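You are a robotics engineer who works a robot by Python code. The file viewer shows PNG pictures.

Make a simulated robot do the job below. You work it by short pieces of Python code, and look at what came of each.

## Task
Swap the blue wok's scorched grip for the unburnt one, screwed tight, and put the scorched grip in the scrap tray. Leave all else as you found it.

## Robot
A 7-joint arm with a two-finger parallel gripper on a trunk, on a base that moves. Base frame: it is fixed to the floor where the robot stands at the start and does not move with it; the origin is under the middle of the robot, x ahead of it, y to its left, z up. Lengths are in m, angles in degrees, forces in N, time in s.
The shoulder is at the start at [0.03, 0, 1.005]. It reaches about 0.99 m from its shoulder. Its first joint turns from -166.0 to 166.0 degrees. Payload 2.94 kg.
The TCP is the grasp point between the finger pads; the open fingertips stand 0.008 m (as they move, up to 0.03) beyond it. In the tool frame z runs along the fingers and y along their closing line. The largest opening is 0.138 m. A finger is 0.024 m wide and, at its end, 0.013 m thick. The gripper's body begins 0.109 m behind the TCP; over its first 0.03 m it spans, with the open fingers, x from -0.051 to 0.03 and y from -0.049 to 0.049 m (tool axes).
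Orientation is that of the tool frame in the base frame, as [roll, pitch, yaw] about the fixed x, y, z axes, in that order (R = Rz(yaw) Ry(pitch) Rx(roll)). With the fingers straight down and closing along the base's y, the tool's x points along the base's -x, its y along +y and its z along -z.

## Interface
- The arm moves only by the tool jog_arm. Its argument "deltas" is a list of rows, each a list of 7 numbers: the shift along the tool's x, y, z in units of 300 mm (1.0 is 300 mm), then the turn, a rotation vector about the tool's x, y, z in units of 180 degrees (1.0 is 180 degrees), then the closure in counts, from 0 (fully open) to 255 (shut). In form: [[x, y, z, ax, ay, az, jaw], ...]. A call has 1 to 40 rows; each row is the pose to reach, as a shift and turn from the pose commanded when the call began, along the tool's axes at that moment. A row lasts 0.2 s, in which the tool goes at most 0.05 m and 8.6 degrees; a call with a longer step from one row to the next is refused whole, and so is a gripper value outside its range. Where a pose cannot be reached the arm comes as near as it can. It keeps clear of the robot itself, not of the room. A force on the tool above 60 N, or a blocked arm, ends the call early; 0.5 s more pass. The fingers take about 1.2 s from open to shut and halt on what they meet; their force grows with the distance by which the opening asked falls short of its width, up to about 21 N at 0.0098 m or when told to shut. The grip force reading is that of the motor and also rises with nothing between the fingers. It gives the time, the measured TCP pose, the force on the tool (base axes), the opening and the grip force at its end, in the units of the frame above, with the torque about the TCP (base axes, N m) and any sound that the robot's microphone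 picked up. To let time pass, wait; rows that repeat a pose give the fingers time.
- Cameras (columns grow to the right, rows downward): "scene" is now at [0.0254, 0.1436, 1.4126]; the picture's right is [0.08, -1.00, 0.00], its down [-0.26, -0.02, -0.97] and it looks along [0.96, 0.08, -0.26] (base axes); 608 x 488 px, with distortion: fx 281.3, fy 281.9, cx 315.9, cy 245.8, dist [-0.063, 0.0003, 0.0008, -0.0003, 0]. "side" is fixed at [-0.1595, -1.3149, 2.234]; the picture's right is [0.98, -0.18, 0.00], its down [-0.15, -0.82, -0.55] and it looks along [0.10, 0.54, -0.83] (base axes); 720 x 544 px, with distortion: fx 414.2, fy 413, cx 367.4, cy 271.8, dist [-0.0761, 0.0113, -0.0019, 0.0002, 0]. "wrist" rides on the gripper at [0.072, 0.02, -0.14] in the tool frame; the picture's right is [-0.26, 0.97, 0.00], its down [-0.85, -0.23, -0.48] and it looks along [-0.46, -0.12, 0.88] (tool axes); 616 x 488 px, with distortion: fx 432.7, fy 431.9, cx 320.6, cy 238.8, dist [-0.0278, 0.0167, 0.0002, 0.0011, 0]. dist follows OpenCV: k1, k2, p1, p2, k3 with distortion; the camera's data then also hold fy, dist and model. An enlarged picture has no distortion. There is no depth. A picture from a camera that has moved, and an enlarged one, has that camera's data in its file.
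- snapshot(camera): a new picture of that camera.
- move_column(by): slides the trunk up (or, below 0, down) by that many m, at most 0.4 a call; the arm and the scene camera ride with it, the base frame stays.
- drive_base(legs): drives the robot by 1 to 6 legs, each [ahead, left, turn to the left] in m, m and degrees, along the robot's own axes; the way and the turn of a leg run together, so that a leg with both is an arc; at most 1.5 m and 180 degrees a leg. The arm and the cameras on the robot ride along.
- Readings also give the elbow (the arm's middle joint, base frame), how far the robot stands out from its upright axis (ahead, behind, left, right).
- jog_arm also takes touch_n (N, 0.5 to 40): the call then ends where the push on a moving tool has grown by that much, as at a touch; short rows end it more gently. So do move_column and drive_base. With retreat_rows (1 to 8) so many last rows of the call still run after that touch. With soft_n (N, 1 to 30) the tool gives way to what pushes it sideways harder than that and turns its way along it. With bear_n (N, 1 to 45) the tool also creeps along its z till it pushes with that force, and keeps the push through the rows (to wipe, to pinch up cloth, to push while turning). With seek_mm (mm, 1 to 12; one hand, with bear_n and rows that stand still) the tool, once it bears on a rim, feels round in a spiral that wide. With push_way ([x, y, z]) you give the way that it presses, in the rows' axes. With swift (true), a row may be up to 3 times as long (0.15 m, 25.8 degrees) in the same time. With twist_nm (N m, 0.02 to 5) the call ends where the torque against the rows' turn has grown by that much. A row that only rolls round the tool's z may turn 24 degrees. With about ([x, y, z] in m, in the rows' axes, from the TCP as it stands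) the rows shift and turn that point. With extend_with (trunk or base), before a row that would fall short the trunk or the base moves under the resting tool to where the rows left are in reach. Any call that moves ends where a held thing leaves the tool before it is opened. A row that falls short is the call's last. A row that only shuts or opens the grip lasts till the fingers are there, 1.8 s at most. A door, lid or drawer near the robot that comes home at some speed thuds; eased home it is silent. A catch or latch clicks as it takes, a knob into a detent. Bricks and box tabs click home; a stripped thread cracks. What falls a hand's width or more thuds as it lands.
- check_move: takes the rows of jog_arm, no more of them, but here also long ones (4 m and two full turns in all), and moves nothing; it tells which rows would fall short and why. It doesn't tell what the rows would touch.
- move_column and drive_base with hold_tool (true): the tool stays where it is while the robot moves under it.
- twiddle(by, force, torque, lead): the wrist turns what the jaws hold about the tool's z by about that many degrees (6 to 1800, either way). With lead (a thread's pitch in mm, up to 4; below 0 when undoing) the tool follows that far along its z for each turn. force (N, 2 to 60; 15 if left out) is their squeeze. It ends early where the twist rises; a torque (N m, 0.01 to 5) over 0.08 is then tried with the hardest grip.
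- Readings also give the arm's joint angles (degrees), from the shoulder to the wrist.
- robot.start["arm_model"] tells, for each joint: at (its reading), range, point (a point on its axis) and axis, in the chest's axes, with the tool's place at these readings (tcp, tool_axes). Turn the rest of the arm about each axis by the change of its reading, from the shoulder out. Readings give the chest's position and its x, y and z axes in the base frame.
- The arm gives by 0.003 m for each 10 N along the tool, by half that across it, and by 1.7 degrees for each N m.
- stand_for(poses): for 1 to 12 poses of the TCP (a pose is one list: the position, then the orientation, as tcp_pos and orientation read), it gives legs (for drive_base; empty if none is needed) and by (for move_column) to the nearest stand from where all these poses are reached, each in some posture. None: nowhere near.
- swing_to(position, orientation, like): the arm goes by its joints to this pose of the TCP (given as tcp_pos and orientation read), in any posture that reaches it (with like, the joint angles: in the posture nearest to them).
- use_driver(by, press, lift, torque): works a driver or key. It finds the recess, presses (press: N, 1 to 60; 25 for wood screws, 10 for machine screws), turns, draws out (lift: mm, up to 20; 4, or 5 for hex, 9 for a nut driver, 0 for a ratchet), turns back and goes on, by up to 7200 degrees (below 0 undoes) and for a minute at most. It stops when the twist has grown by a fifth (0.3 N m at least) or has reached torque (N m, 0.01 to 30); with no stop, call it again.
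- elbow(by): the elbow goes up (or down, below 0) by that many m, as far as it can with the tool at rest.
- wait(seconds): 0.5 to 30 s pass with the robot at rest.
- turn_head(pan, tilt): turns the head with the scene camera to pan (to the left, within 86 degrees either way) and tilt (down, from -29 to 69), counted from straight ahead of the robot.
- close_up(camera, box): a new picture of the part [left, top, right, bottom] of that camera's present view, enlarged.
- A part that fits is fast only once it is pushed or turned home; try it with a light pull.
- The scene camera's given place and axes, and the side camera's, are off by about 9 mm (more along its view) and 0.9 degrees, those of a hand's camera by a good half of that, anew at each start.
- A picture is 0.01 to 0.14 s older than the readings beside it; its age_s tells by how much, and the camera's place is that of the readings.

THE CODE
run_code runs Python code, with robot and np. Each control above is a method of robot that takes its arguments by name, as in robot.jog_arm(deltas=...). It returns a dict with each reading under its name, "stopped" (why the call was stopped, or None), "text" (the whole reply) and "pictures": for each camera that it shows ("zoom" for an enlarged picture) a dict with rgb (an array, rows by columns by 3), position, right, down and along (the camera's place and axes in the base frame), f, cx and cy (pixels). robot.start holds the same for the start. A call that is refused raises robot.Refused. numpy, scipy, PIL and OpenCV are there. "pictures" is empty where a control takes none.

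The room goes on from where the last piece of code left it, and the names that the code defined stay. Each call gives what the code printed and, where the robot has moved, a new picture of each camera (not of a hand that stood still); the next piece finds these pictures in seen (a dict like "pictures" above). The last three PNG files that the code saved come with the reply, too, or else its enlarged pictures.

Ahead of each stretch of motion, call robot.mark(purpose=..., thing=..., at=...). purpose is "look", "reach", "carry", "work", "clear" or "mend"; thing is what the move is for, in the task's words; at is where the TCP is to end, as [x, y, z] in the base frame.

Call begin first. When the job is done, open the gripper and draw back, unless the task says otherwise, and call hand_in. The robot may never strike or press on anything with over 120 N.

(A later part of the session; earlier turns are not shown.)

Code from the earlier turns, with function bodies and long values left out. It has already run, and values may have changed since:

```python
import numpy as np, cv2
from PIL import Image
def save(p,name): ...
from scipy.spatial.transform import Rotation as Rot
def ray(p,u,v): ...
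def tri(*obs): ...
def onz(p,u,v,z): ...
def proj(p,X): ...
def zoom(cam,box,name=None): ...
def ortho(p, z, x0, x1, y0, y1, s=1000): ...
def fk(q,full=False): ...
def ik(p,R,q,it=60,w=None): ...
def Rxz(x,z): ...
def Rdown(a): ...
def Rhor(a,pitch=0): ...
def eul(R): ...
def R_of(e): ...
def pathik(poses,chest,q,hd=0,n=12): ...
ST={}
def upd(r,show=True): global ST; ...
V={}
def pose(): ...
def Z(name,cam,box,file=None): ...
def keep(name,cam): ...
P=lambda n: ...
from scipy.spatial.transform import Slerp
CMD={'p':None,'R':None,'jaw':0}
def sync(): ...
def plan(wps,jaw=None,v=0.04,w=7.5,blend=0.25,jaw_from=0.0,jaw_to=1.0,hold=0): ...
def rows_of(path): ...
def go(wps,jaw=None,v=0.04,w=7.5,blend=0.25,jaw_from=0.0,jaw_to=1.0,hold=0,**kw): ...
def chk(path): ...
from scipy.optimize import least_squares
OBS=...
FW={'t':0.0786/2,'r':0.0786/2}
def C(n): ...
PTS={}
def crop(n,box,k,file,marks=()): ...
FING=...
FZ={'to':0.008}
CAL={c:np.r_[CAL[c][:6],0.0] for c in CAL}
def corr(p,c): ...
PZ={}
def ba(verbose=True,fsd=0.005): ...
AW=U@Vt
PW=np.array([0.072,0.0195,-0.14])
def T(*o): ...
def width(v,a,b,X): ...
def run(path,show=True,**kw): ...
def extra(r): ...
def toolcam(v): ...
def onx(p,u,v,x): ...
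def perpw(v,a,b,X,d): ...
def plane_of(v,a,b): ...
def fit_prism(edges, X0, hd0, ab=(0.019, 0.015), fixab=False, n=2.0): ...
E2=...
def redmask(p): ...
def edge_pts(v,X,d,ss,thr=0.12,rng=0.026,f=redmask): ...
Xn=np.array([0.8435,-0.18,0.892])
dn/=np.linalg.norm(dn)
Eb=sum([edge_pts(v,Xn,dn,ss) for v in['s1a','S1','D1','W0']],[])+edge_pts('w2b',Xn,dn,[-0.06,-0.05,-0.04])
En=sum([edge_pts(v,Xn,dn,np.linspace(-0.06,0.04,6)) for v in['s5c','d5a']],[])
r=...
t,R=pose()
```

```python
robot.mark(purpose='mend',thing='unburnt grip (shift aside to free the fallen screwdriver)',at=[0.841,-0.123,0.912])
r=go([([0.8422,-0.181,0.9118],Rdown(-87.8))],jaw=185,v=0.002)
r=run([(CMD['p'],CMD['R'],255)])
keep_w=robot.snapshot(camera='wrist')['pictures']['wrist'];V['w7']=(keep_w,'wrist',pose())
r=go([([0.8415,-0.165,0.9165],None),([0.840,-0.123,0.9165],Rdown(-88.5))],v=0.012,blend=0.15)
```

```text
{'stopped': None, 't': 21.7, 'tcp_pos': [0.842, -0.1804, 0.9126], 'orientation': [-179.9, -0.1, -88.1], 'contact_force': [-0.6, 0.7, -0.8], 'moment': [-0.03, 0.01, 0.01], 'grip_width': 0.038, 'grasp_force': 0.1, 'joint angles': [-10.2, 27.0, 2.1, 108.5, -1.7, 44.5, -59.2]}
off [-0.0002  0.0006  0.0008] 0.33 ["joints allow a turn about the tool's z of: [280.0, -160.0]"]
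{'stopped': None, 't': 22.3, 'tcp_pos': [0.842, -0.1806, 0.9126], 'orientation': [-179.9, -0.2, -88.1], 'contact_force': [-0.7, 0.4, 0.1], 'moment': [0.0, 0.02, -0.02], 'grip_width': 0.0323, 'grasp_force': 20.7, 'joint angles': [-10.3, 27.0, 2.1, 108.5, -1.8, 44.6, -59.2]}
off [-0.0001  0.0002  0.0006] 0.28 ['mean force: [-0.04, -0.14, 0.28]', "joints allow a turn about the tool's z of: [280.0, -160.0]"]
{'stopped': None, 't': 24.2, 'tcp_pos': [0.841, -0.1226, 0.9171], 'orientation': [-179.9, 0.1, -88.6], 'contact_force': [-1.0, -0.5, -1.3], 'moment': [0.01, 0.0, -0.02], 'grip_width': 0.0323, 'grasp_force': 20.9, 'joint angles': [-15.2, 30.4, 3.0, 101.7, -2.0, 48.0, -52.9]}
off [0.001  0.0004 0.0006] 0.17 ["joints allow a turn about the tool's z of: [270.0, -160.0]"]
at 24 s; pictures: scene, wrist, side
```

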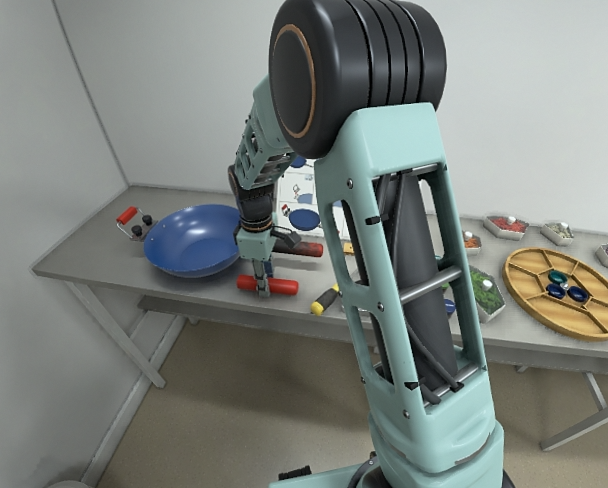

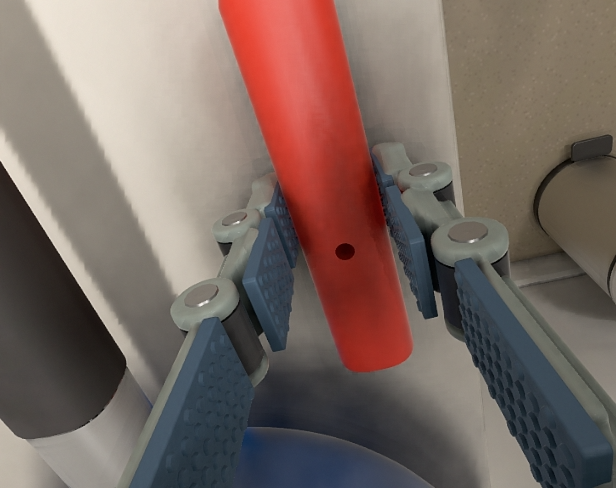

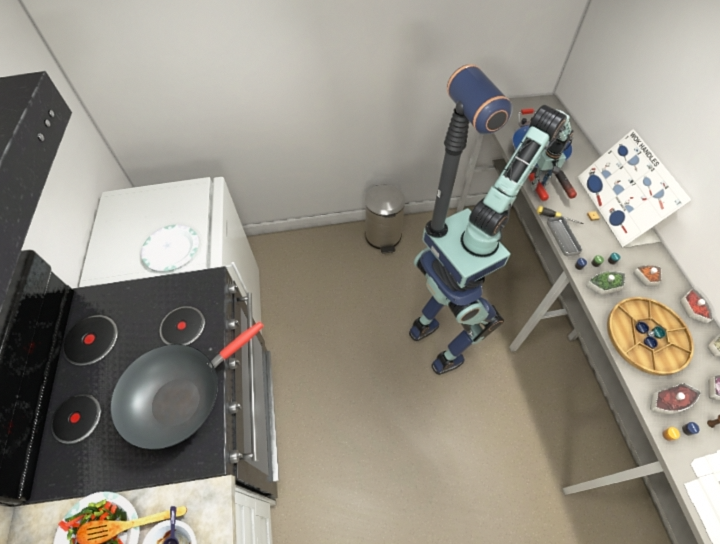

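```python
V['w8']=(seen['wrist'],'wrist',pose())
r=go([([0.840,-0.123,0.9118],Rdown(-88.5))],v=0.003)
r=run([(CMD['p'],CMD['R'],165)])
Z('s8a','scene',[300,275,352,320],'a.png')
Z('d8a','side',[520,175,600,245],'b.png')
Image.fromarray(np.hstack([V['w7'][0]['rgb'][:,150:480],V['w8'][0]['rgb'][:,150:480]])).save('c.png')
```

```text
{'stopped': None, 't': 25.2, 'tcp_pos': [0.8413, -0.1228, 0.913], 'orientation': [-180.0, 0.0, -88.7], 'contact_force': [-0.2, 0.0, 0.9], 'moment': [-0.03, -0.01, 0.0], 'grip_width': 0.0323, 'grasp_force': 20.3, 'joint angles': [-15.3, 30.8, 3.0, 101.8, -2.0, 47.4, -52.8]}
off [0.0013 0.0002 0.0012] 0.2 ["joints allow a turn about the tool's z of: [270.0, -160.0]"]
{'stopped': None, 't': 25.8, 'tcp_pos': [0.8407, -0.1223, 0.9106], 'orientation': [-180.0, 0.0, -88.7], 'contact_force': [-0.5, 0.0, -0.8], 'moment': [0.02, 0.02, 0.0], 'grip_width': 0.0486, 'grasp_force': 0.0, 'joint angles': [-15.3, 30.9, 3.0, 101.8, -2.1, 47.3, -52.8]}
off [ 0.0003  0.0006 -0.0016] 0.14 ['mean force: [-0.18, 0.35, 0.55]', "joints allow a turn about the tool's z of: [270.0, -160.0]"]
at 26 s; pictures: scene, wrist, side, a.png, b.png, c.png
```

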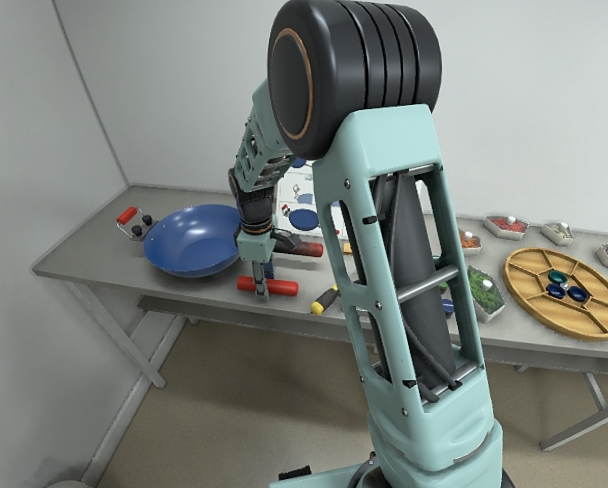

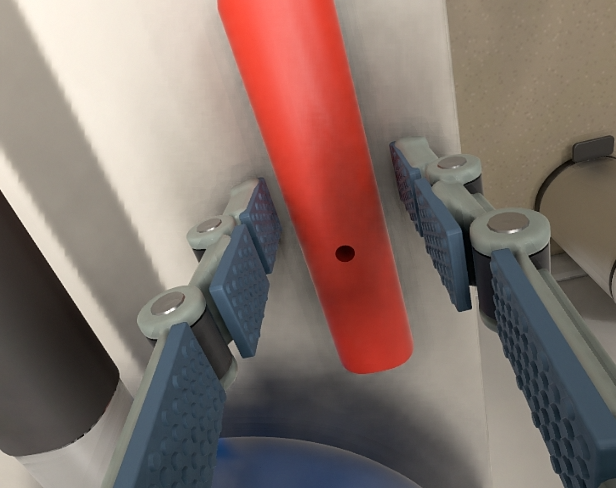

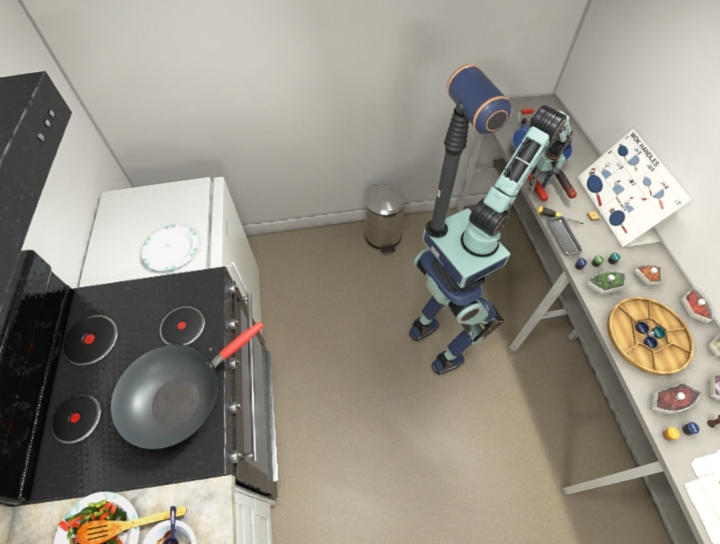

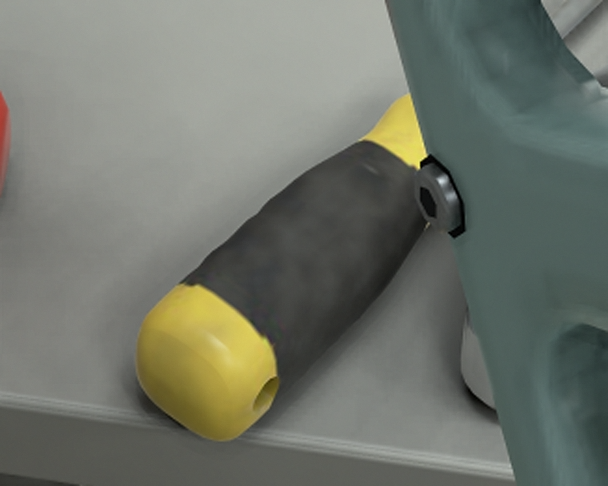

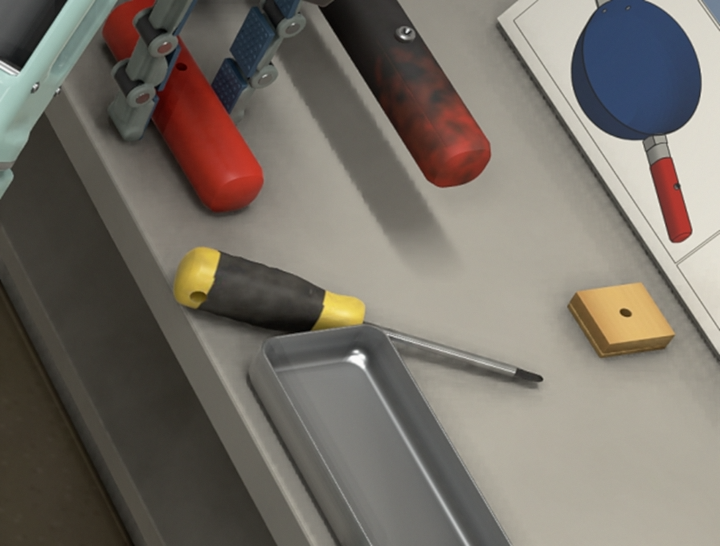

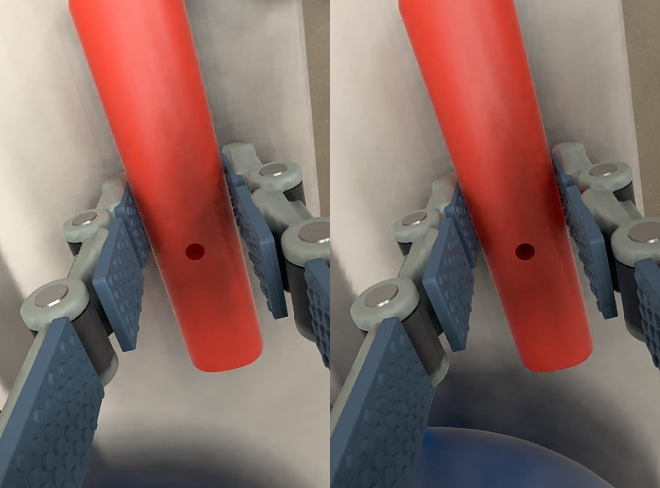

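```python
RE=np.array([0.7812,-0.2527,0.8985]);HD=-29.2;PI=4.5
Rg=Rhor(HD,PI);dd=Rg[:,2];TIP=RE+0.206*dd;print(TIP)
chest=np.array(ST['chest position'])
def simpath(path,q=None):
    q=np.array(ST['joint angles']) if q is None else q
    Rc=np.array(ST['chest axes']).T
    for i,(p,R,j) in enumerate(path):
        q,e=ik(Rc.T@(p-np.array(ST['chest position'])),Rc.T@R,q)
        if i%3==0 or i==len(path)-1: print(i,p.round(3),np.round(q),'err %.3f'%e,'elbow',np.round(Rc@fk(q,True)[2][3]+chest,2),'wrist',(p-0.272*R[:,2]).round(2))
    return q
wps=[([0.838,-0.128,0.975],Rdown(-85)),([0.775,-0.19,0.985],Rhor(-50,55)),(RE-0.06*dd+[0,0,0.03],Rhor(HD,15)),(RE-0.05*dd+[0,0,0.002],Rg)]
pa=plan(wps,jaw=170,v=0.035,w=7);print(len(pa))
q=simpath(pa)
arc=[(RE+0.03*dd,Rg,255)]+[(TIP-0.176*Rhor(HD,a)[:,2],Rhor(HD,a),255) for a in np.linspace(PI,90,12)[1:]]
q=simpath(arc,q)
chk(pa+[(RE-0.01*dd,Rg,170)]+arc)
```

```text
[ 0.9605 -0.3529  0.8823]
19
0 [ 0.84  -0.123  0.92 ] [-15.  30.   3. 102.  -2.  48. -53.] err 0.000 elbow [ 0.62 -0.3   1.4 ] wrist [ 0.84 -0.12  1.19]
3 [ 0.828 -0.138  0.977] [-18.  23.   3. 102.  -8.  57. -56.] err 0.000 elbow [ 0.58 -0.31  1.42] wrist [ 0.82 -0.11  1.25]
6 [ 0.801 -0.164  0.981] [-27.  21.   2. 108. -24.  59. -53.] err 0.000 elbow [ 0.56 -0.3   1.43] wrist [ 0.75 -0.08  1.24]
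9 [ 0.775 -0.189  0.982] [-36.  19.   2. 117. -40.  62. -47.] err 0.000 elbow [ 0.53 -0.3   1.43] wrist [ 0.67 -0.07  1.2 ]
12 [ 0.754 -0.206  0.961] [-48.  25.   2. 127. -58.  66. -27.] err 0.000 elbow [ 0.52 -0.25  1.42] wrist [ 0.58 -0.07  1.12]
15 [ 0.734 -0.221  0.936] [-59.  39.   1. 133. -68.  75.  -7.] err 0.000 elbow [ 0.5  -0.17  1.36] wrist [ 0.51 -0.09  1.02]
18 [ 0.738 -0.228  0.904] [-63.  56.  -2. 128. -70.  82.   3.] err 0.000 elbow [ 0.49 -0.11  1.28] wrist [ 0.5  -0.1   0.93]
0 [ 0.807 -0.267  0.896] [-57.  58. -10. 130. -81.  76.   6.] err 0.000 elbow [ 0.53 -0.11  1.27] wrist [ 0.57 -0.14  0.92]
3 [ 0.825 -0.277  0.964] [-47.  25. -10. 139. -84.  58. -19.] err 0.000 elbow [ 0.52 -0.26  1.42] wrist [ 0.61 -0.16  1.09]
6 [ 0.864 -0.299  1.019] [-31.   6. -14. 130. -56.  42. -71.] err 0.000 elbow [ 0.5  -0.37  1.46] wrist [ 0.72 -0.22  1.23]
9 [ 0.919 -0.33   1.052] [ -13.   12.  -17.  107.   -9.   51. -130.] err 0.000 elbow [ 0.54 -0.37  1.45] wrist [ 0.86 -0.29  1.31]
11 [ 0.96  -0.353  1.058] [  -1.   25.  -17.   86.    8.   70. -149.] err 0.000 elbow [ 0.62 -0.37  1.42] wrist [ 0.96 -0.35  1.33]
every row is in reach
at 26 s; pictures: scene, wrist, side
```

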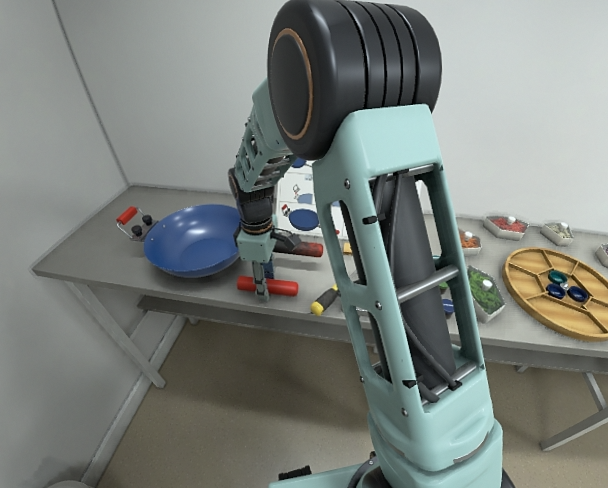

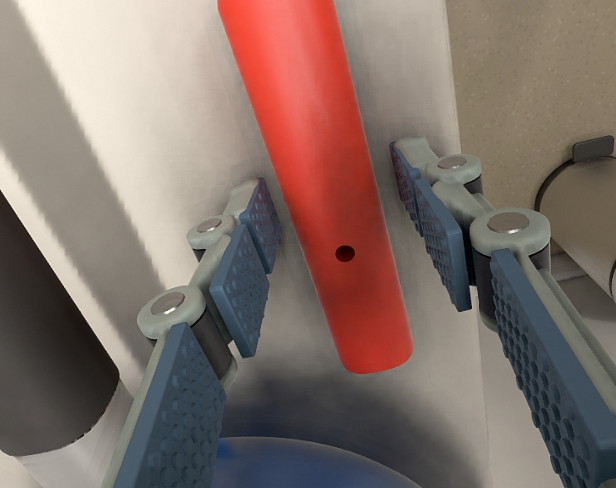

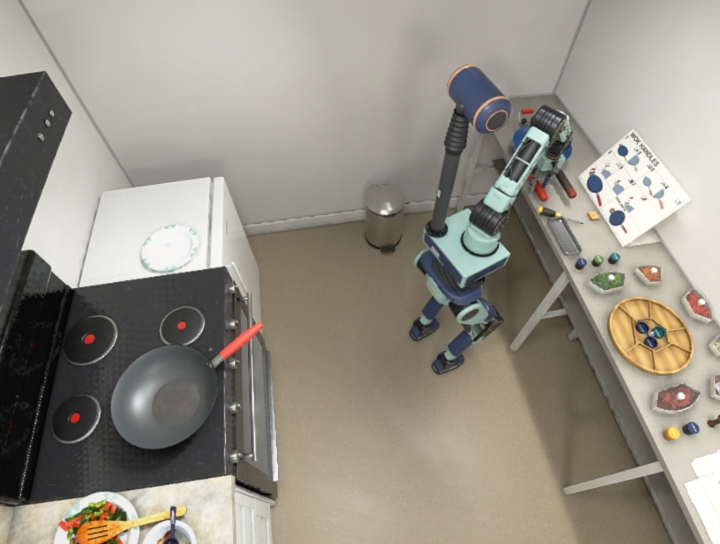

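```python
robot.mark(purpose='reach',thing='screwdriver',at=[float(a) for a in RE+0.03*dd])
r=run(pa)
```

```text
{'stopped': None, 't': 30.0, 'tcp_pos': [0.7368, -0.2265, 0.9042], 'orientation': [179.7, -85.6, -28.8], 'contact_force': [0.6, 0.9, -0.2], 'moment': [-0.02, -0.01, 0.0], 'grip_width': 0.0469, 'grasp_force': 0.0, 'joint angles': [-63.7, 56.2, -2.6, 127.8, -69.7, 82.2, 2.9]}
off [-0.0009  0.0019 -0.0002] 0.14 ["joints allow a turn about the tool's z of: [190.0, -180.0]"]
at 30 s; pictures: scene, wrist, side
```

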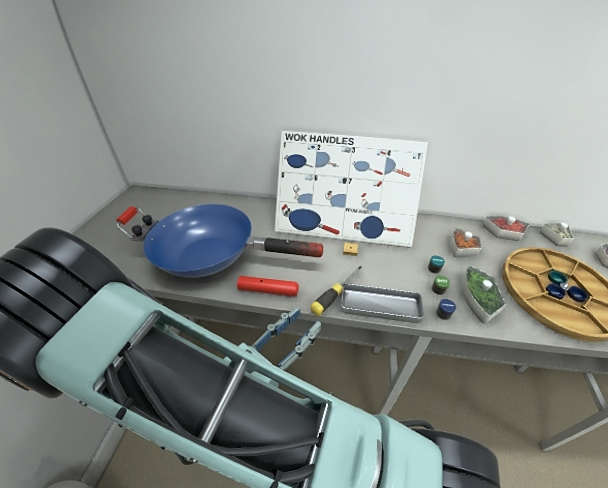

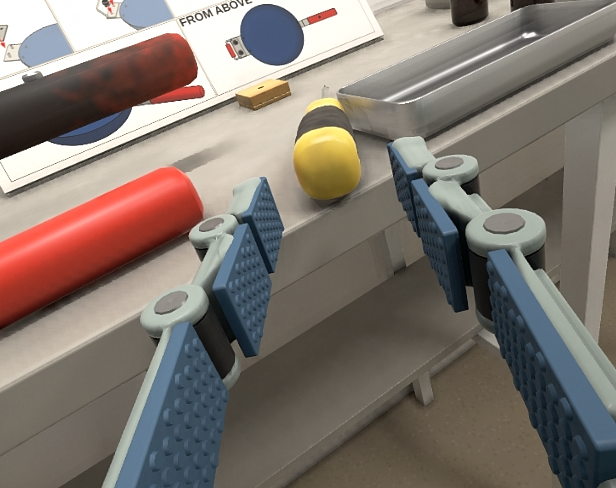

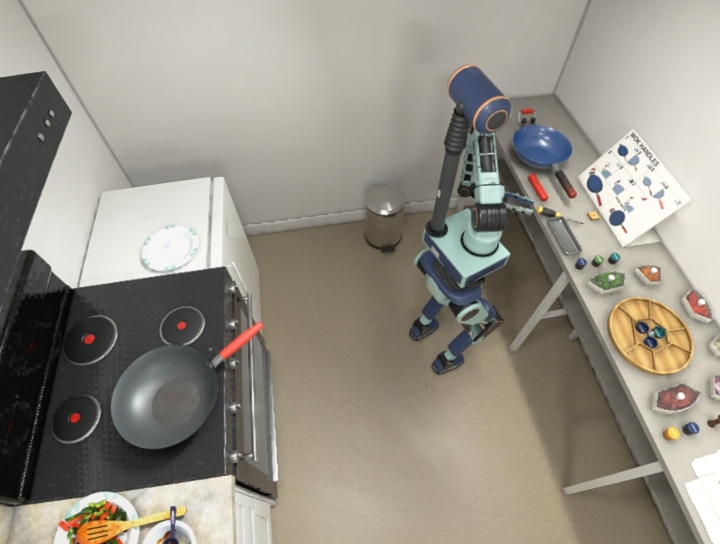

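```python
keep('w9','wrist');keep('s9','scene')
Z('w9a','wrist',[225,60,425,215],'a.png')
Z('w9b','wrist',[0,10,230,200],'b.png')
Z('s9a','scene',[270,255,385,360],'c.png')
for n in ['blockhole','b1','b2','b3','b4']: print(n,proj(C('w9a'),PTS[n]))
print('tip',proj(C('w9a'),TIP),'RE',proj(C('w9a'),RE))
for n in ['screw','cardL']: print(n,proj(C('w9b'),PTS[n]))
print(proj(C('w9'),PTS['cardR']),proj(C('w9'),PTS['cardscrew']))
```

```text
blockhole [106.1958 108.0249]
b1 [136.6201  79.3623]
b2 [189.0098  87.2179]
b3 [ 71.9747 143.0017]
b4 [ 26.337  129.2572]
tip [308.9224 104.1138] RE [335.8473 362.9178]
screw [ 72.5587 187.0392]
cardL [ 11.3848 492.1641]
[383.1974  38.6541] [319.1311  22.0424]
at 30 s; pictures: a.png, b.png, c.png
```

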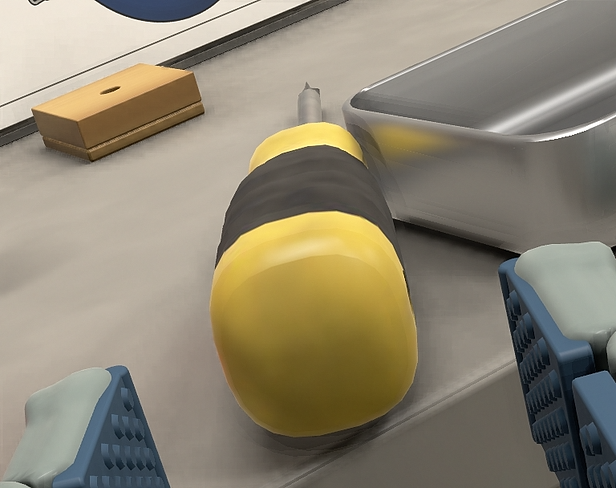

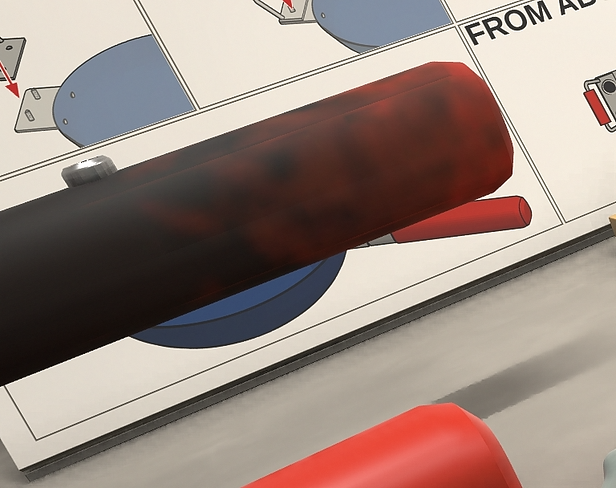

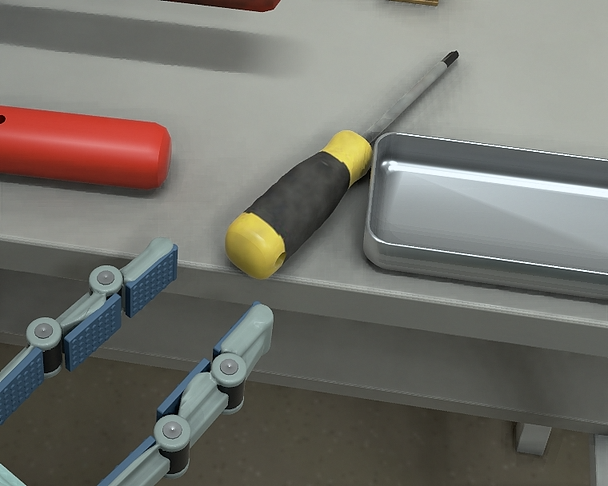

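```python
for n,uv in dict(blockhole=(110,90),b1=(140,64),b2=(193,71),b3=(79,122),b4=(31,109)).items(): OBS[n].append(('w9a',*uv))
OBS['screw'].append(('w9b',90,161));OBS['cardL'].append(('w9b',22,471))
OBS['tip2']=[('s5a',492,130),('d5a',544,379),('s9a',458,52),('w9a',307,83)]
OBS['hole2']=[('s5a',258,405),('d5a',198,298),('w5a',519,291),('s9a',280,260)]
FING+=[('s9a',-1,1,'p1b',105,280),('s9a',-1,1,'p2b',43,331),('s9a',1,1,'p1b',229,367),('s9a',1,1,'p2b',172,431),('w9',-1,1,'p1b',211,225),('w9',-1,1,'p2b',169,302),('w9',1,1,'p1b',449,163),('w9',1,1,'p2b',505,223)]
import inspect
def tpose(v):
    if V[v][1]=='wrist':
        p0=V[v][0];A=np.c_[p0['right'],p0['down'],p0['along']];R=A@AW.T;return p0['position']-R@PW,R
    return V[v][2]
def ba(verbose=True,fsd=0.01,only=None):
    names=list(OBS);fn=sorted({f[3] for f in FING});cams=['scene','side','wrist'];N=21
    X0=[PTS[n] if n in PTS else tri(*[(C(v),a,b) for v,a,b in OBS[n]])[0] for n in names]
    F0=[[0.012,0.04,-0.02] for f in fn]
    x0=np.r_[np.concatenate([CAL[c] for c in cams]),np.ravel(X0),np.ravel(F0)]
    def res(x,lab=None):
        cal={c:x[7*i:7*i+7] for i,c in enumerate(cams)};X=x[N:N+3*len(names)].reshape(-1,3);F=x[N+3*len(names):].reshape(-1,3)
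        cc={};out=[]
        def cam(v):
            if v not in cc: cc[v]=corr(V[v][0],cal[V[v][1]])
            return cc[v]
        for i,n in enumerate(names):
            for v,a,b in OBS[n]:
                p=cam(v);d=np.linalg.norm(X[i]-p['position']);sg=np.hypot(1.2,p['f']*(0.0007/d+(0.0025 if v in('S1','S2','S0','W0') else 0.0015)))
                e=(proj(p,X[i])-[a,b]);out+=list(e/sg)
                if lab is not None: lab.append((n,v,np.round(e*d/p['f']*1000,1)))
            if n in PZ: out.append((X[i][2]-PZ[n][0])/PZ[n][1])
        for v,sy,sx,f,a,b in FING:
            t,R=tpose(v)
            Xf=t+R@(F[fn.index(f)]*[sx,sy,1]);p=cam(v);e=proj(p,Xf)-[a,b];out+=list(e/(1+p['f']/500))
            if lab is not None: lab.append((f,v,np.round(e*np.linalg.norm(Xf-p['position'])/p['f']*1000,1)))
        for f,y in FW.items(): out.append((F[fn.index(f)][1]-y)/0.0007)
        for f,z in FZ.items(): out.append((F[fn.index(f)][2]-z)/0.0015)
        for c in cams:
            k=0.55 if c=='wrist' else 1
            out+=list(cal[c][:3]/(k*np.array([0.008,0.008,0.02])))+list(cal[c][3:6]/(k*np.radians(0.7)))+[cal[c][6]/fsd]
        return np.array(out)
    s=least_squares(res,x0,loss='soft_l1',x_scale=0.01);x=s.x
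    cov=np.linalg.pinv(s.jac.T@s.jac);sd=np.sqrt(np.diag(cov))
    for i,c in enumerate(cams):
        CAL[c]=x[7*i:7*i+7];print(c,CAL[c][:3]*1000,np.degrees(CAL[c][3:6]),CAL[c][6].round(4),'sd',sd[7*i:7*i+3]*1000)
    for i,n in enumerate(names):
        PTS[n]=x[N+3*i:N+3+3*i]
        if only is None or n in only: print(n,PTS[n],(sd[N+3*i:N+3+3*i]*1000).round(1))
    print(dict(zip(fn,x[N+3*len(names):].reshape(-1,3))))
    lab=[];res(x,lab)
    if verbose: print([(a,b,list(map(float,c))) for a,b,c in lab if np.abs(c).max()>1.2])
ba()
```

```text
scene [-4.2569  6.5012 28.7643] [ 0.4232  0.8312 -0.3253] 0.0048 sd [2.897  4.4893 8.2105]
side [ 0.3029 -1.4888  5.4071] [ 0.0305  0.0514 -0.0013] 0.0035 sd [ 7.314   7.4355 15.3171]
wrist [-5.6463  4.8298 13.7857] [-0.2544  0.203   0.5614] -0.0014 sd [0.2977 0.7701 1.5663]
screw [ 0.9355 -0.1579  0.969 ] [1.1 1.3 1. ]
newhole [ 0.8429 -0.1691  0.9129] [1.1 1.4 1.7]
blockhole [ 1.0232 -0.3199  0.8935] [1.4 0.8 1.2]
drvhole [ 0.9588 -0.3104  0.9115] [0.9 1.2 2.1]
tip [ 0.9361 -0.4994  0.886 ] [2.  1.2 3.1]
cardR [ 1.0664 -0.5     0.8857] [2.9 1.2 3.1]
cardL [ 1.068  -0.0807  0.8858] [2.3 2.  1.3]
b1 [ 1.0431 -0.3398  0.8931] [1.3 0.8 1.3]
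b2 [ 1.0037 -0.3397  0.8936] [1.4 0.9 1.3]
b3 [ 1.0037 -0.3002  0.893 ] [1.4 1.  1.3]
b4 [ 1.0424 -0.3001  0.8933] [2.1 1.1 1.4]
cardscrew [ 1.0901 -0.4369  0.9237] [3.2 1.1 4.2]
soy [ 0.9127 -0.555   0.914 ] [2.3 1.6 3.6]
knob [ 0.9017 -0.6554  0.9367] [3.3 2.4 7. ]
corner [0.7989 0.583  0.8698] [7.1 7.9 6.7]
newhole2 [ 0.8416 -0.1682  0.9138] [1.  1.6 2.3]
tip2 [ 0.9586 -0.353   0.8882] [2.4 1.2 1.5]
hole2 [ 0.788  -0.2693  0.8963] [1.  1.1 1.9]
{'m': array([ 0.0115,  0.0418, -0.0478]), 'p1': array([ 0.0127,  0.0531, -0.0111]), 'p1b': array([ 0.0126,  0.0377, -0.008 ]), 'p2': array([ 0.013 ,  0.0539, -0.0514]), 'p2b': array([ 0.0129,  0.0388, -0.0484]), 'r': array([ 0.0115,  0.0406, -0.008 ]), 'ro': array([ 0.0116,  0.0703, -0.0261]), 't': array([0.0119, 0.0394, 0.0238]), 'to': array([0.0117, 0.0691, 0.0061])}
[('screw', 'w5b', [2.2, -0.6]), ('screw', 'w6b', [-2.0, 0.2]), ('screw', 'w9b', [-1.7, 0.8]), ('newhole', 'W0', [2.2, 0.1]), ('drvhole', 'D1', [-2.5, -0.7]), ('soy', 'D2', [2.2, -0.3]), ('soy', 's1', [0.6, 1.3]), ('corner', 'S0', [-1.0, -2.7]), ('corner', 'D0', [0.9, 3.7]), ('corner', 's1', [0.0, 1.4])]
at 30 s; pictures: none, as the robot has not moved
```

```python
def fit_axis(pairs,X0,d0,pts=()):
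    # pairs: (view,(u1,v1),(u2,v2)) opposite silhouette points ; pts: 3D points on the axis
    d0=np.array(d0)/np.linalg.norm(d0);e1=np.cross(d0,[0.3,0.2,1]);e1/=np.linalg.norm(e1);e2=np.cross(d0,e1)
    def un(x):
        d=d0+x[2]*e1+x[3]*e2;return X0+x[0]*e1+x[1]*e2,d/np.linalg.norm(d)
    def res(x):
        X,d=un(x);out=[]
        for v,a,b in pairs:
            s=0
            for uv in(a,b):
                o,r=ray(C(v),*uv);n=np.cross(r,d);n/=np.linalg.norm(n);s+=(o-X)@n/2
            out.append(s*1000)
        for q in pts: out+=list(np.cross(q-X,d)*1000)
        return out
    s=least_squares(res,np.zeros(4),x_scale=[.001,.001,.01,.01]);return (*un(s.x),np.round(s.fun,1))
pairs=[('w9a',(212,310),(417,345)),('w9a',(250,165),(364,152)),('w9a',(298,105),(322,103)),('s5a',(212,341),(265,398)),('s5a',(250,303),(305,366)),('s5a',(312,259),(350,303)),('d5a',(221,253),(200,311)),('d5a',(275,268),(255,325)),('w5a',(279,133),(220,222)),('w5a',(30,0),(10,12))]
X,d,f=fit_axis(pairs[:-1],RE,dd,[PTS['tip2']]);print(X,d,f,np.degrees(np.arctan2(d[1],d[0])),np.degrees(np.arcsin(d[2])))
t,R=tpose('w9');print('tool',R.T@(X-t),R.T@d,R.T@(PTS['tip2']-t), t,CMD['p'])
print('butt centre',T(('w9a',322,345),('s9a',247,254)),'len',(PTS['tip2']-X)@d)
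# tray
print('tray',onz(C('w9a'),545,140,0.905),onz(C('s9a'),378,241,0.905),T(('w9a',520,140),('s9a',378,240)),'bottom',onz(C('w9a'),400,220,0.882),onz(C('w9a'),515,250,0.882),'edge',onz(C('w9a'),400,415,0.882))
Image.fromarray(ortho(C('w5'),0.90,0.74,1.0,-0.42,-0.2,3000)).save('a.png')
```

```text
[ 0.7834 -0.2484  0.8963] [ 0.8582 -0.5117 -0.0396] [ 0.5 -0.2  0.3 -0.3  0.4 -0.2  0.3 -0.4 -0.6 -0.  -0.   0.1] -30.80669372083823 -2.2723331877070327
tool [-0.0052 -0.0043  0.05  ] [0.0357 0.028  0.9989] [0.002  0.0015 0.254 ] [ 0.7381 -0.2281  0.9053] [ 0.7374 -0.2278  0.9044]
butt centre (array([ 0.7864, -0.2533,  0.8993]), [0.0004, 0.0004]) len 0.20421252065171647
tray [ 0.8046 -0.3126  0.905 ] [ 0.8013 -0.317   0.905 ] (array([ 0.8076, -0.3144,  0.9028]), [0.0042, 0.0042]) bottom [ 0.8574 -0.3124  0.882 ] [ 0.8197 -0.313   0.882 ] edge [ 0.7868 -0.2634  0.882 ]
at 30 s; pictures: a.png
```

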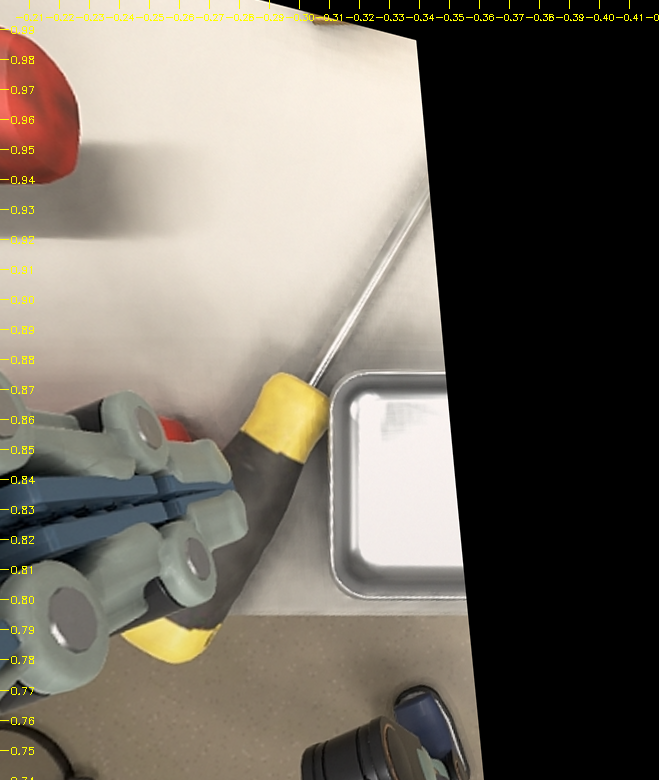

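```python
cb=T(('w9a',314,324),('s9a',255.5,246),('d5a',198,278),('s5a',225,384));cf=T(('s9a',349,156),('w5a',205,152),('s5a',346,266));print(cb,cf,PTS['tip2'])
d=PTS['tip2']-cb[0];d/=np.linalg.norm(d);print(np.degrees(np.arctan2(d[1],d[0])),np.degrees(np.arcsin(d[2])))
for q in (cb[0],cf[0],PTS['tip2']): print(R.T@(q-t))
print('wrist only',[onx(toolcam('w9a'),314,324,x) for x in(0,-0.003)])
```

```text
(array([ 0.7929, -0.2565,  0.8988]), [0.0007, 0.0003, 0.0009, 0.0004]) (array([ 0.8615, -0.2958,  0.8959]), [0.0014, 0.0017, 0.0003]) [ 0.9586 -0.353   0.8882]
-30.203639791107523 -3.193289670766081
[-0.0018 -0.0019  0.062 ]
[ 0.0013 -0.0011  0.1411]
[0.002  0.0015 0.254 ]
wrist only [array([ 0.    , -0.0018,  0.0589]), array([-0.003 , -0.0024,  0.0678])]
at 30 s; pictures: none, as the robot has not moved
```

```python
HD=-30.2;PI=3.2;Rg=Rhor(HD,PI);dd=Rg[:,2];RE=cb[0]-0.009*dd
off=np.array([0,0,0.0008])-0.0005*Rg[:,1]
CMD['p']=(CMD['p']+t)/2
robot.mark(purpose='reach',thing='screwdriver',at=[float(a) for a in RE+0.033*dd])
r=go([(RE-0.035*dd+off,Rg),(RE+0.033*dd+off,Rg)],jaw=183,jaw_to=0.4,v=0.005,blend=0.1,touch_n=3.5)
```

```text
{'stopped': None, 't': 34.3, 'tcp_pos': [0.8141, -0.2683, 0.8979], 'orientation': [178.7, -86.4, -28.7], 'contact_force': [0.2, 0.5, -0.2], 'moment': [-0.03, 0.0, 0.01], 'grip_width': 0.0388, 'grasp_force': 0.1, 'joint angles': [-56.5, 58.7, -10.4, 128.8, -81.0, 76.5, 5.4]}
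off [ 0.0003 -0.0001 -0.0004] 0.45 ["joints allow a turn about the tool's z of: [170.0, -170.0]"]
at 34 s; pictures: scene, wrist, side
```

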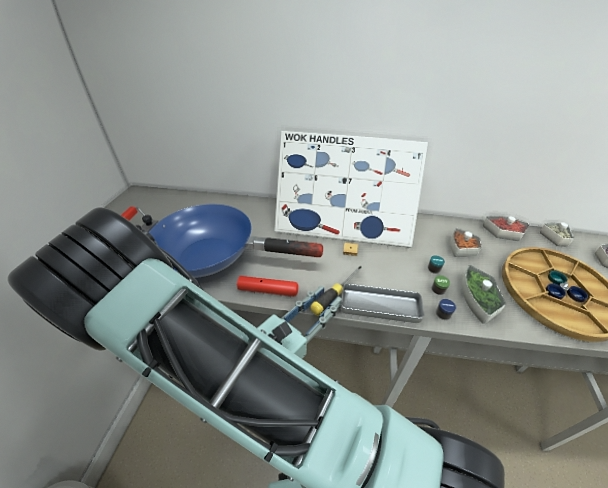

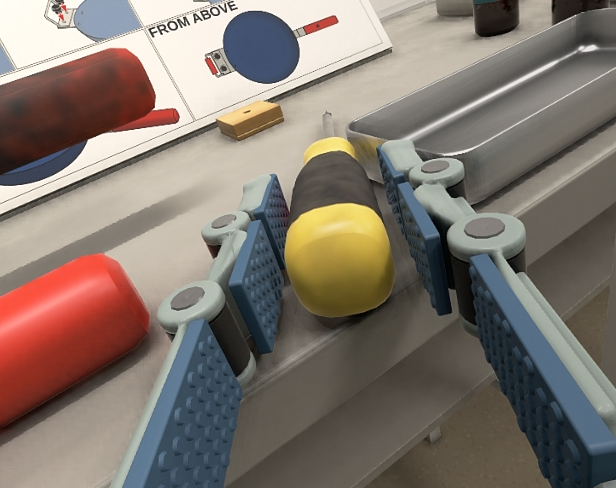

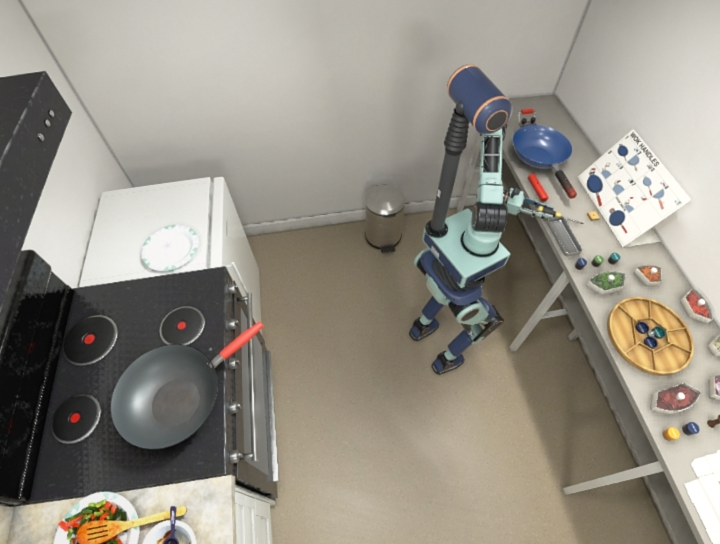

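```python
keep('w10','wrist')
Z('w10a','wrist',[215,90,465,330],'a.png')
Z('s10a','scene',[285,258,375,335],'b.png')
tc=toolcam('w10a')
print([proj(tc,[0,0,z]) for z in(-0.024,0.056,0.168)])
```

```text
[array([305.6211, 336.5517]), array([289.5722, 151.2304]), array([280.0522,  41.2995])]
at 34 s; pictures: a.png, b.png
```

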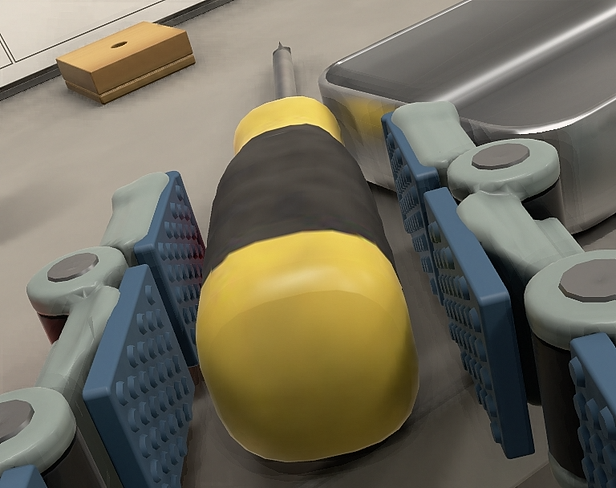

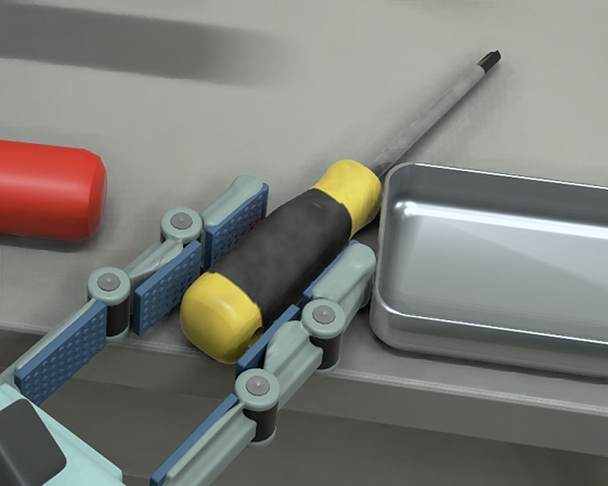

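```python
r=go([(CMD['p']+[0,0,-0.0005],None)],jaw=255)
r=run([(CMD['p'],CMD['R'],255)])
PARK1=(CMD['p'].copy(),CMD['R'].copy())
Z('w11a','wrist',[215,90,465,330],'a.png')
```

```text
{'stopped': None, 't': 35.3, 'tcp_pos': [0.8141, -0.2682, 0.8978], 'orientation': [179.4, -86.6, -29.4], 'contact_force': [0.6, 1.2, 3.3], 'moment': [-0.01, -0.05, 0.0], 'grip_width': 0.0291, 'grasp_force': 19.5, 'joint angles': [-56.5, 58.9, -10.4, 128.7, -81.0, 76.6, 5.5]}
off [0.0002 0.     0.0001] 0.16 ["joints allow a turn about the tool's z of: [170.0, -170.0]"]
{'stopped': None, 't': 35.6, 'tcp_pos': [0.8141, -0.2682, 0.8978], 'orientation': [-180.0, -86.6, -30.0], 'contact_force': [-0.3, 0.1, 2.9], 'moment': [0.0, -0.03, -0.04], 'grip_width': 0.0291, 'grasp_force': 20.0, 'joint angles': [-56.5, 58.9, -10.4, 128.7, -81.0, 76.6, 5.6]}
off [0.0001 0.     0.0001] 0.12 ['mean force: [0.47, 0.4, 2.84]', "joints allow a turn about the tool's z of: [170.0, -170.0]"]
at 36 s; pictures: scene, wrist, side, a.png
```

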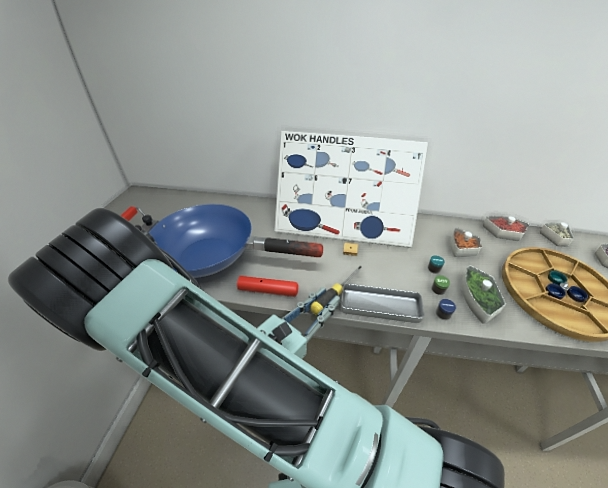

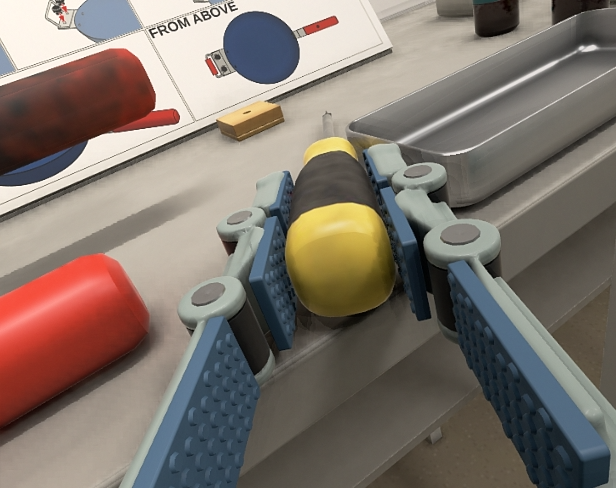

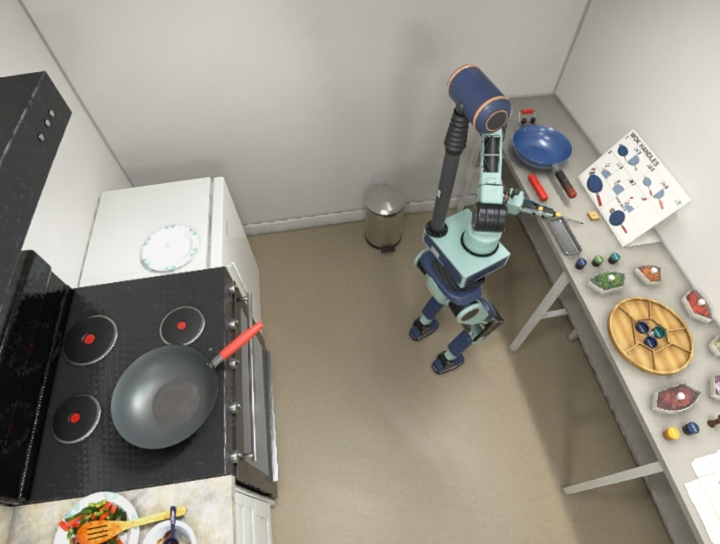

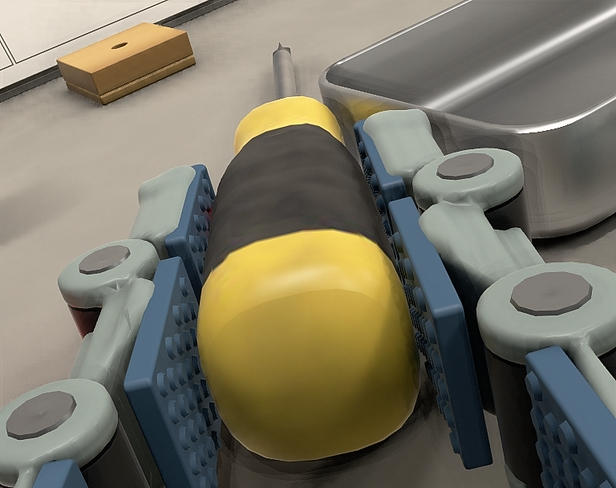

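```python
TIPT=np.array([0,0,0.168])
tip0=CMD['p']+CMD['R']@TIPT;print(tip0)
robot.mark(purpose='carry',thing='screwdriver',at=[0.9355,-0.158,1.147])
wps=[]
for a,dz in [(12,0.001),(22,0.001),(32,0.002),(42,0.003)]:
    Ra=Rhor(HD,a);wps.append((tip0+[0,0,dz]-Ra@TIPT,Ra))
r=go(wps,v=0.018,w=5,blend=0.05)
Z('w12a','wrist',[215,90,465,330],'a.png')
```

```text
[ 0.9592 -0.3522  0.8879]
{'stopped': None, 't': 38.2, 'tcp_pos': [0.8516, -0.29, 1.0044], 'orientation': [-179.9, -48.1, -30.4], 'contact_force': [-0.4, -0.3, 0.1], 'moment': [0.03, 0.04, -0.04], 'grip_width': 0.0291, 'grasp_force': 19.6, 'joint angles': [-37.5, 10.5, -12.5, 134.7, -71.0, 47.1, -48.1]}
off [ 0.0003 -0.0006  0.0011] 0.17 ["joints allow a turn about the tool's z of: [220.0, -120.0]"]
at 38 s; pictures: scene, wrist, side, a.png
```

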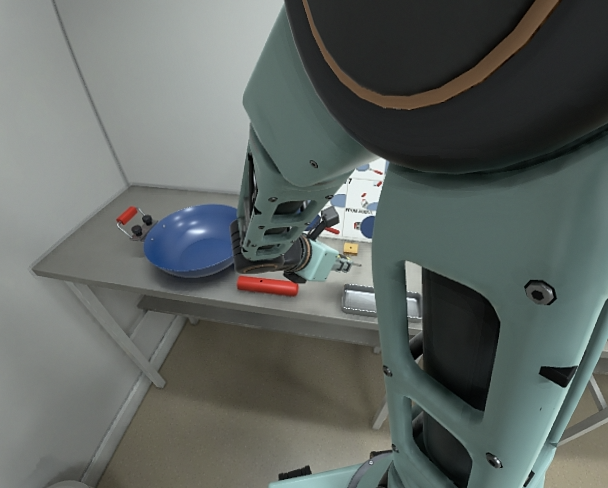

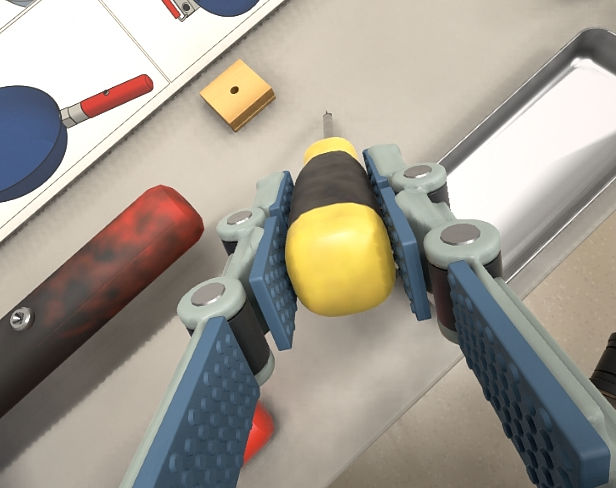

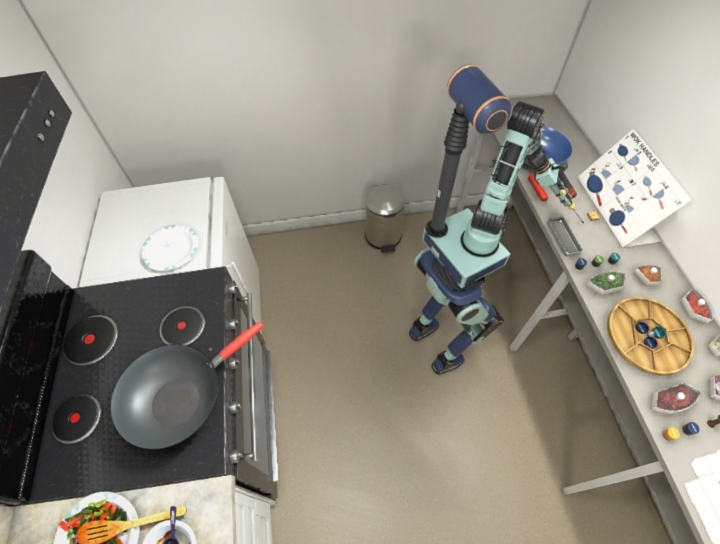

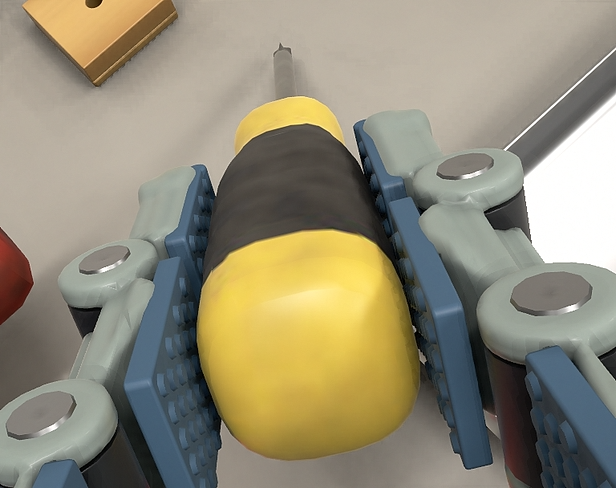

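```python
keep('w12','wrist')
Z('w12b','wrist',[0,285,86,353])
SC=PTS['screw'].copy()
Rf=Rdown(-135);sl=Slerp([0,1],Rot.from_matrix([CMD['R'],Rf]))
wps=[]
for s,tp in [(0.3,[0.952,-0.335,0.955]),(0.6,[0.943,-0.27,1.0]),(0.9,[0.937,-0.18,1.003]),(1.0,[SC[0],SC[1],SC[2]+0.018])]:
    Ra=sl(s).as_matrix();wps.append((np.array(tp)-Ra@TIPT,Ra))
pa=plan(wps,v=0.03,w=7,blend=0.2)
print(len(pa),[list((p+R@TIPT).round(3)) for p,R,j in pa][::2])
simpath(pa)
r=run(pa)
```

```text
19 [[np.float64(0.959), np.float64(-0.352), np.float64(0.894)], [np.float64(0.957), np.float64(-0.349), np.float64(0.916)], [np.float64(0.954), np.float64(-0.341), np.float64(0.941)], [np.float64(0.95), np.float64(-0.325), np.float64(0.963)], [np.float64(0.946), np.float64(-0.301), np.float64(0.98)], [np.float64(0.943), np.float64(-0.273), np.float64(0.997)], [np.float64(0.939), np.float64(-0.24), np.float64(1.0)], [np.float64(0.937), np.float64(-0.204), np.float64(1.001)], [np.float64(0.936), np.float64(-0.171), np.float64(0.996)], [np.float64(0.936), np.float64(-0.158), np.float64(0.987)]]
0 [ 0.853 -0.288  1.008] [-37.  10. -12. 133. -69.  48. -50.] err 0.000 elbow [ 0.51 -0.34  1.45] wrist [ 0.68 -0.18  1.19]
3 [ 0.871 -0.274  1.055] [-35.  10. -13. 119. -49.  56. -57.] err 0.000 elbow [ 0.51 -0.35  1.45] wrist [ 0.73 -0.16  1.26]
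6 [ 0.89  -0.254  1.102] [-31.  13. -14. 102. -33.  67. -59.] err 0.000 elbow [ 0.53 -0.33  1.45] wrist [ 0.79 -0.14  1.33]
9 [ 0.908 -0.226  1.141] [-28.  19. -15.  84. -21.  79. -54.] err 0.000 elbow [ 0.55 -0.31  1.43] wrist [ 0.85 -0.13  1.39]
12 [ 0.921 -0.197  1.161] [-24.  26. -16.  70.  -9.  88. -45.] err 0.000 elbow [ 0.59 -0.3   1.41] wrist [ 0.89 -0.13  1.42]
15 [ 0.932 -0.168  1.168] [-21.  30. -17.  60.   2.  92. -31.] err 0.000 elbow [ 0.61 -0.29  1.4 ] wrist [ 0.93 -0.14  1.44]
18 [ 0.936 -0.158  1.155] [-19.  30. -18.  63.   9.  89. -22.] err 0.000 elbow [ 0.61 -0.3   1.4 ] wrist [ 0.94 -0.16  1.43]
{'stopped': None, 't': 42.3, 'tcp_pos': [0.9354, -0.1578, 1.1556], 'orientation': [180.0, 0.3, -135.1], 'contact_force': [-0.4, -0.2, -1.5], 'moment': [0.03, -0.01, -0.01], 'grip_width': 0.0291, 'grasp_force': 19.7, 'joint angles': [-17.9, 29.4, -15.5, 62.8, 7.6, 88.4, -21.4]}
off [-0.0001  0.0001  0.0006] 0.32 ["joints allow a turn about the tool's z of: [210.0, -160.0]"]
at 42 s; pictures: scene, wrist, side, 085_zoom.png
```

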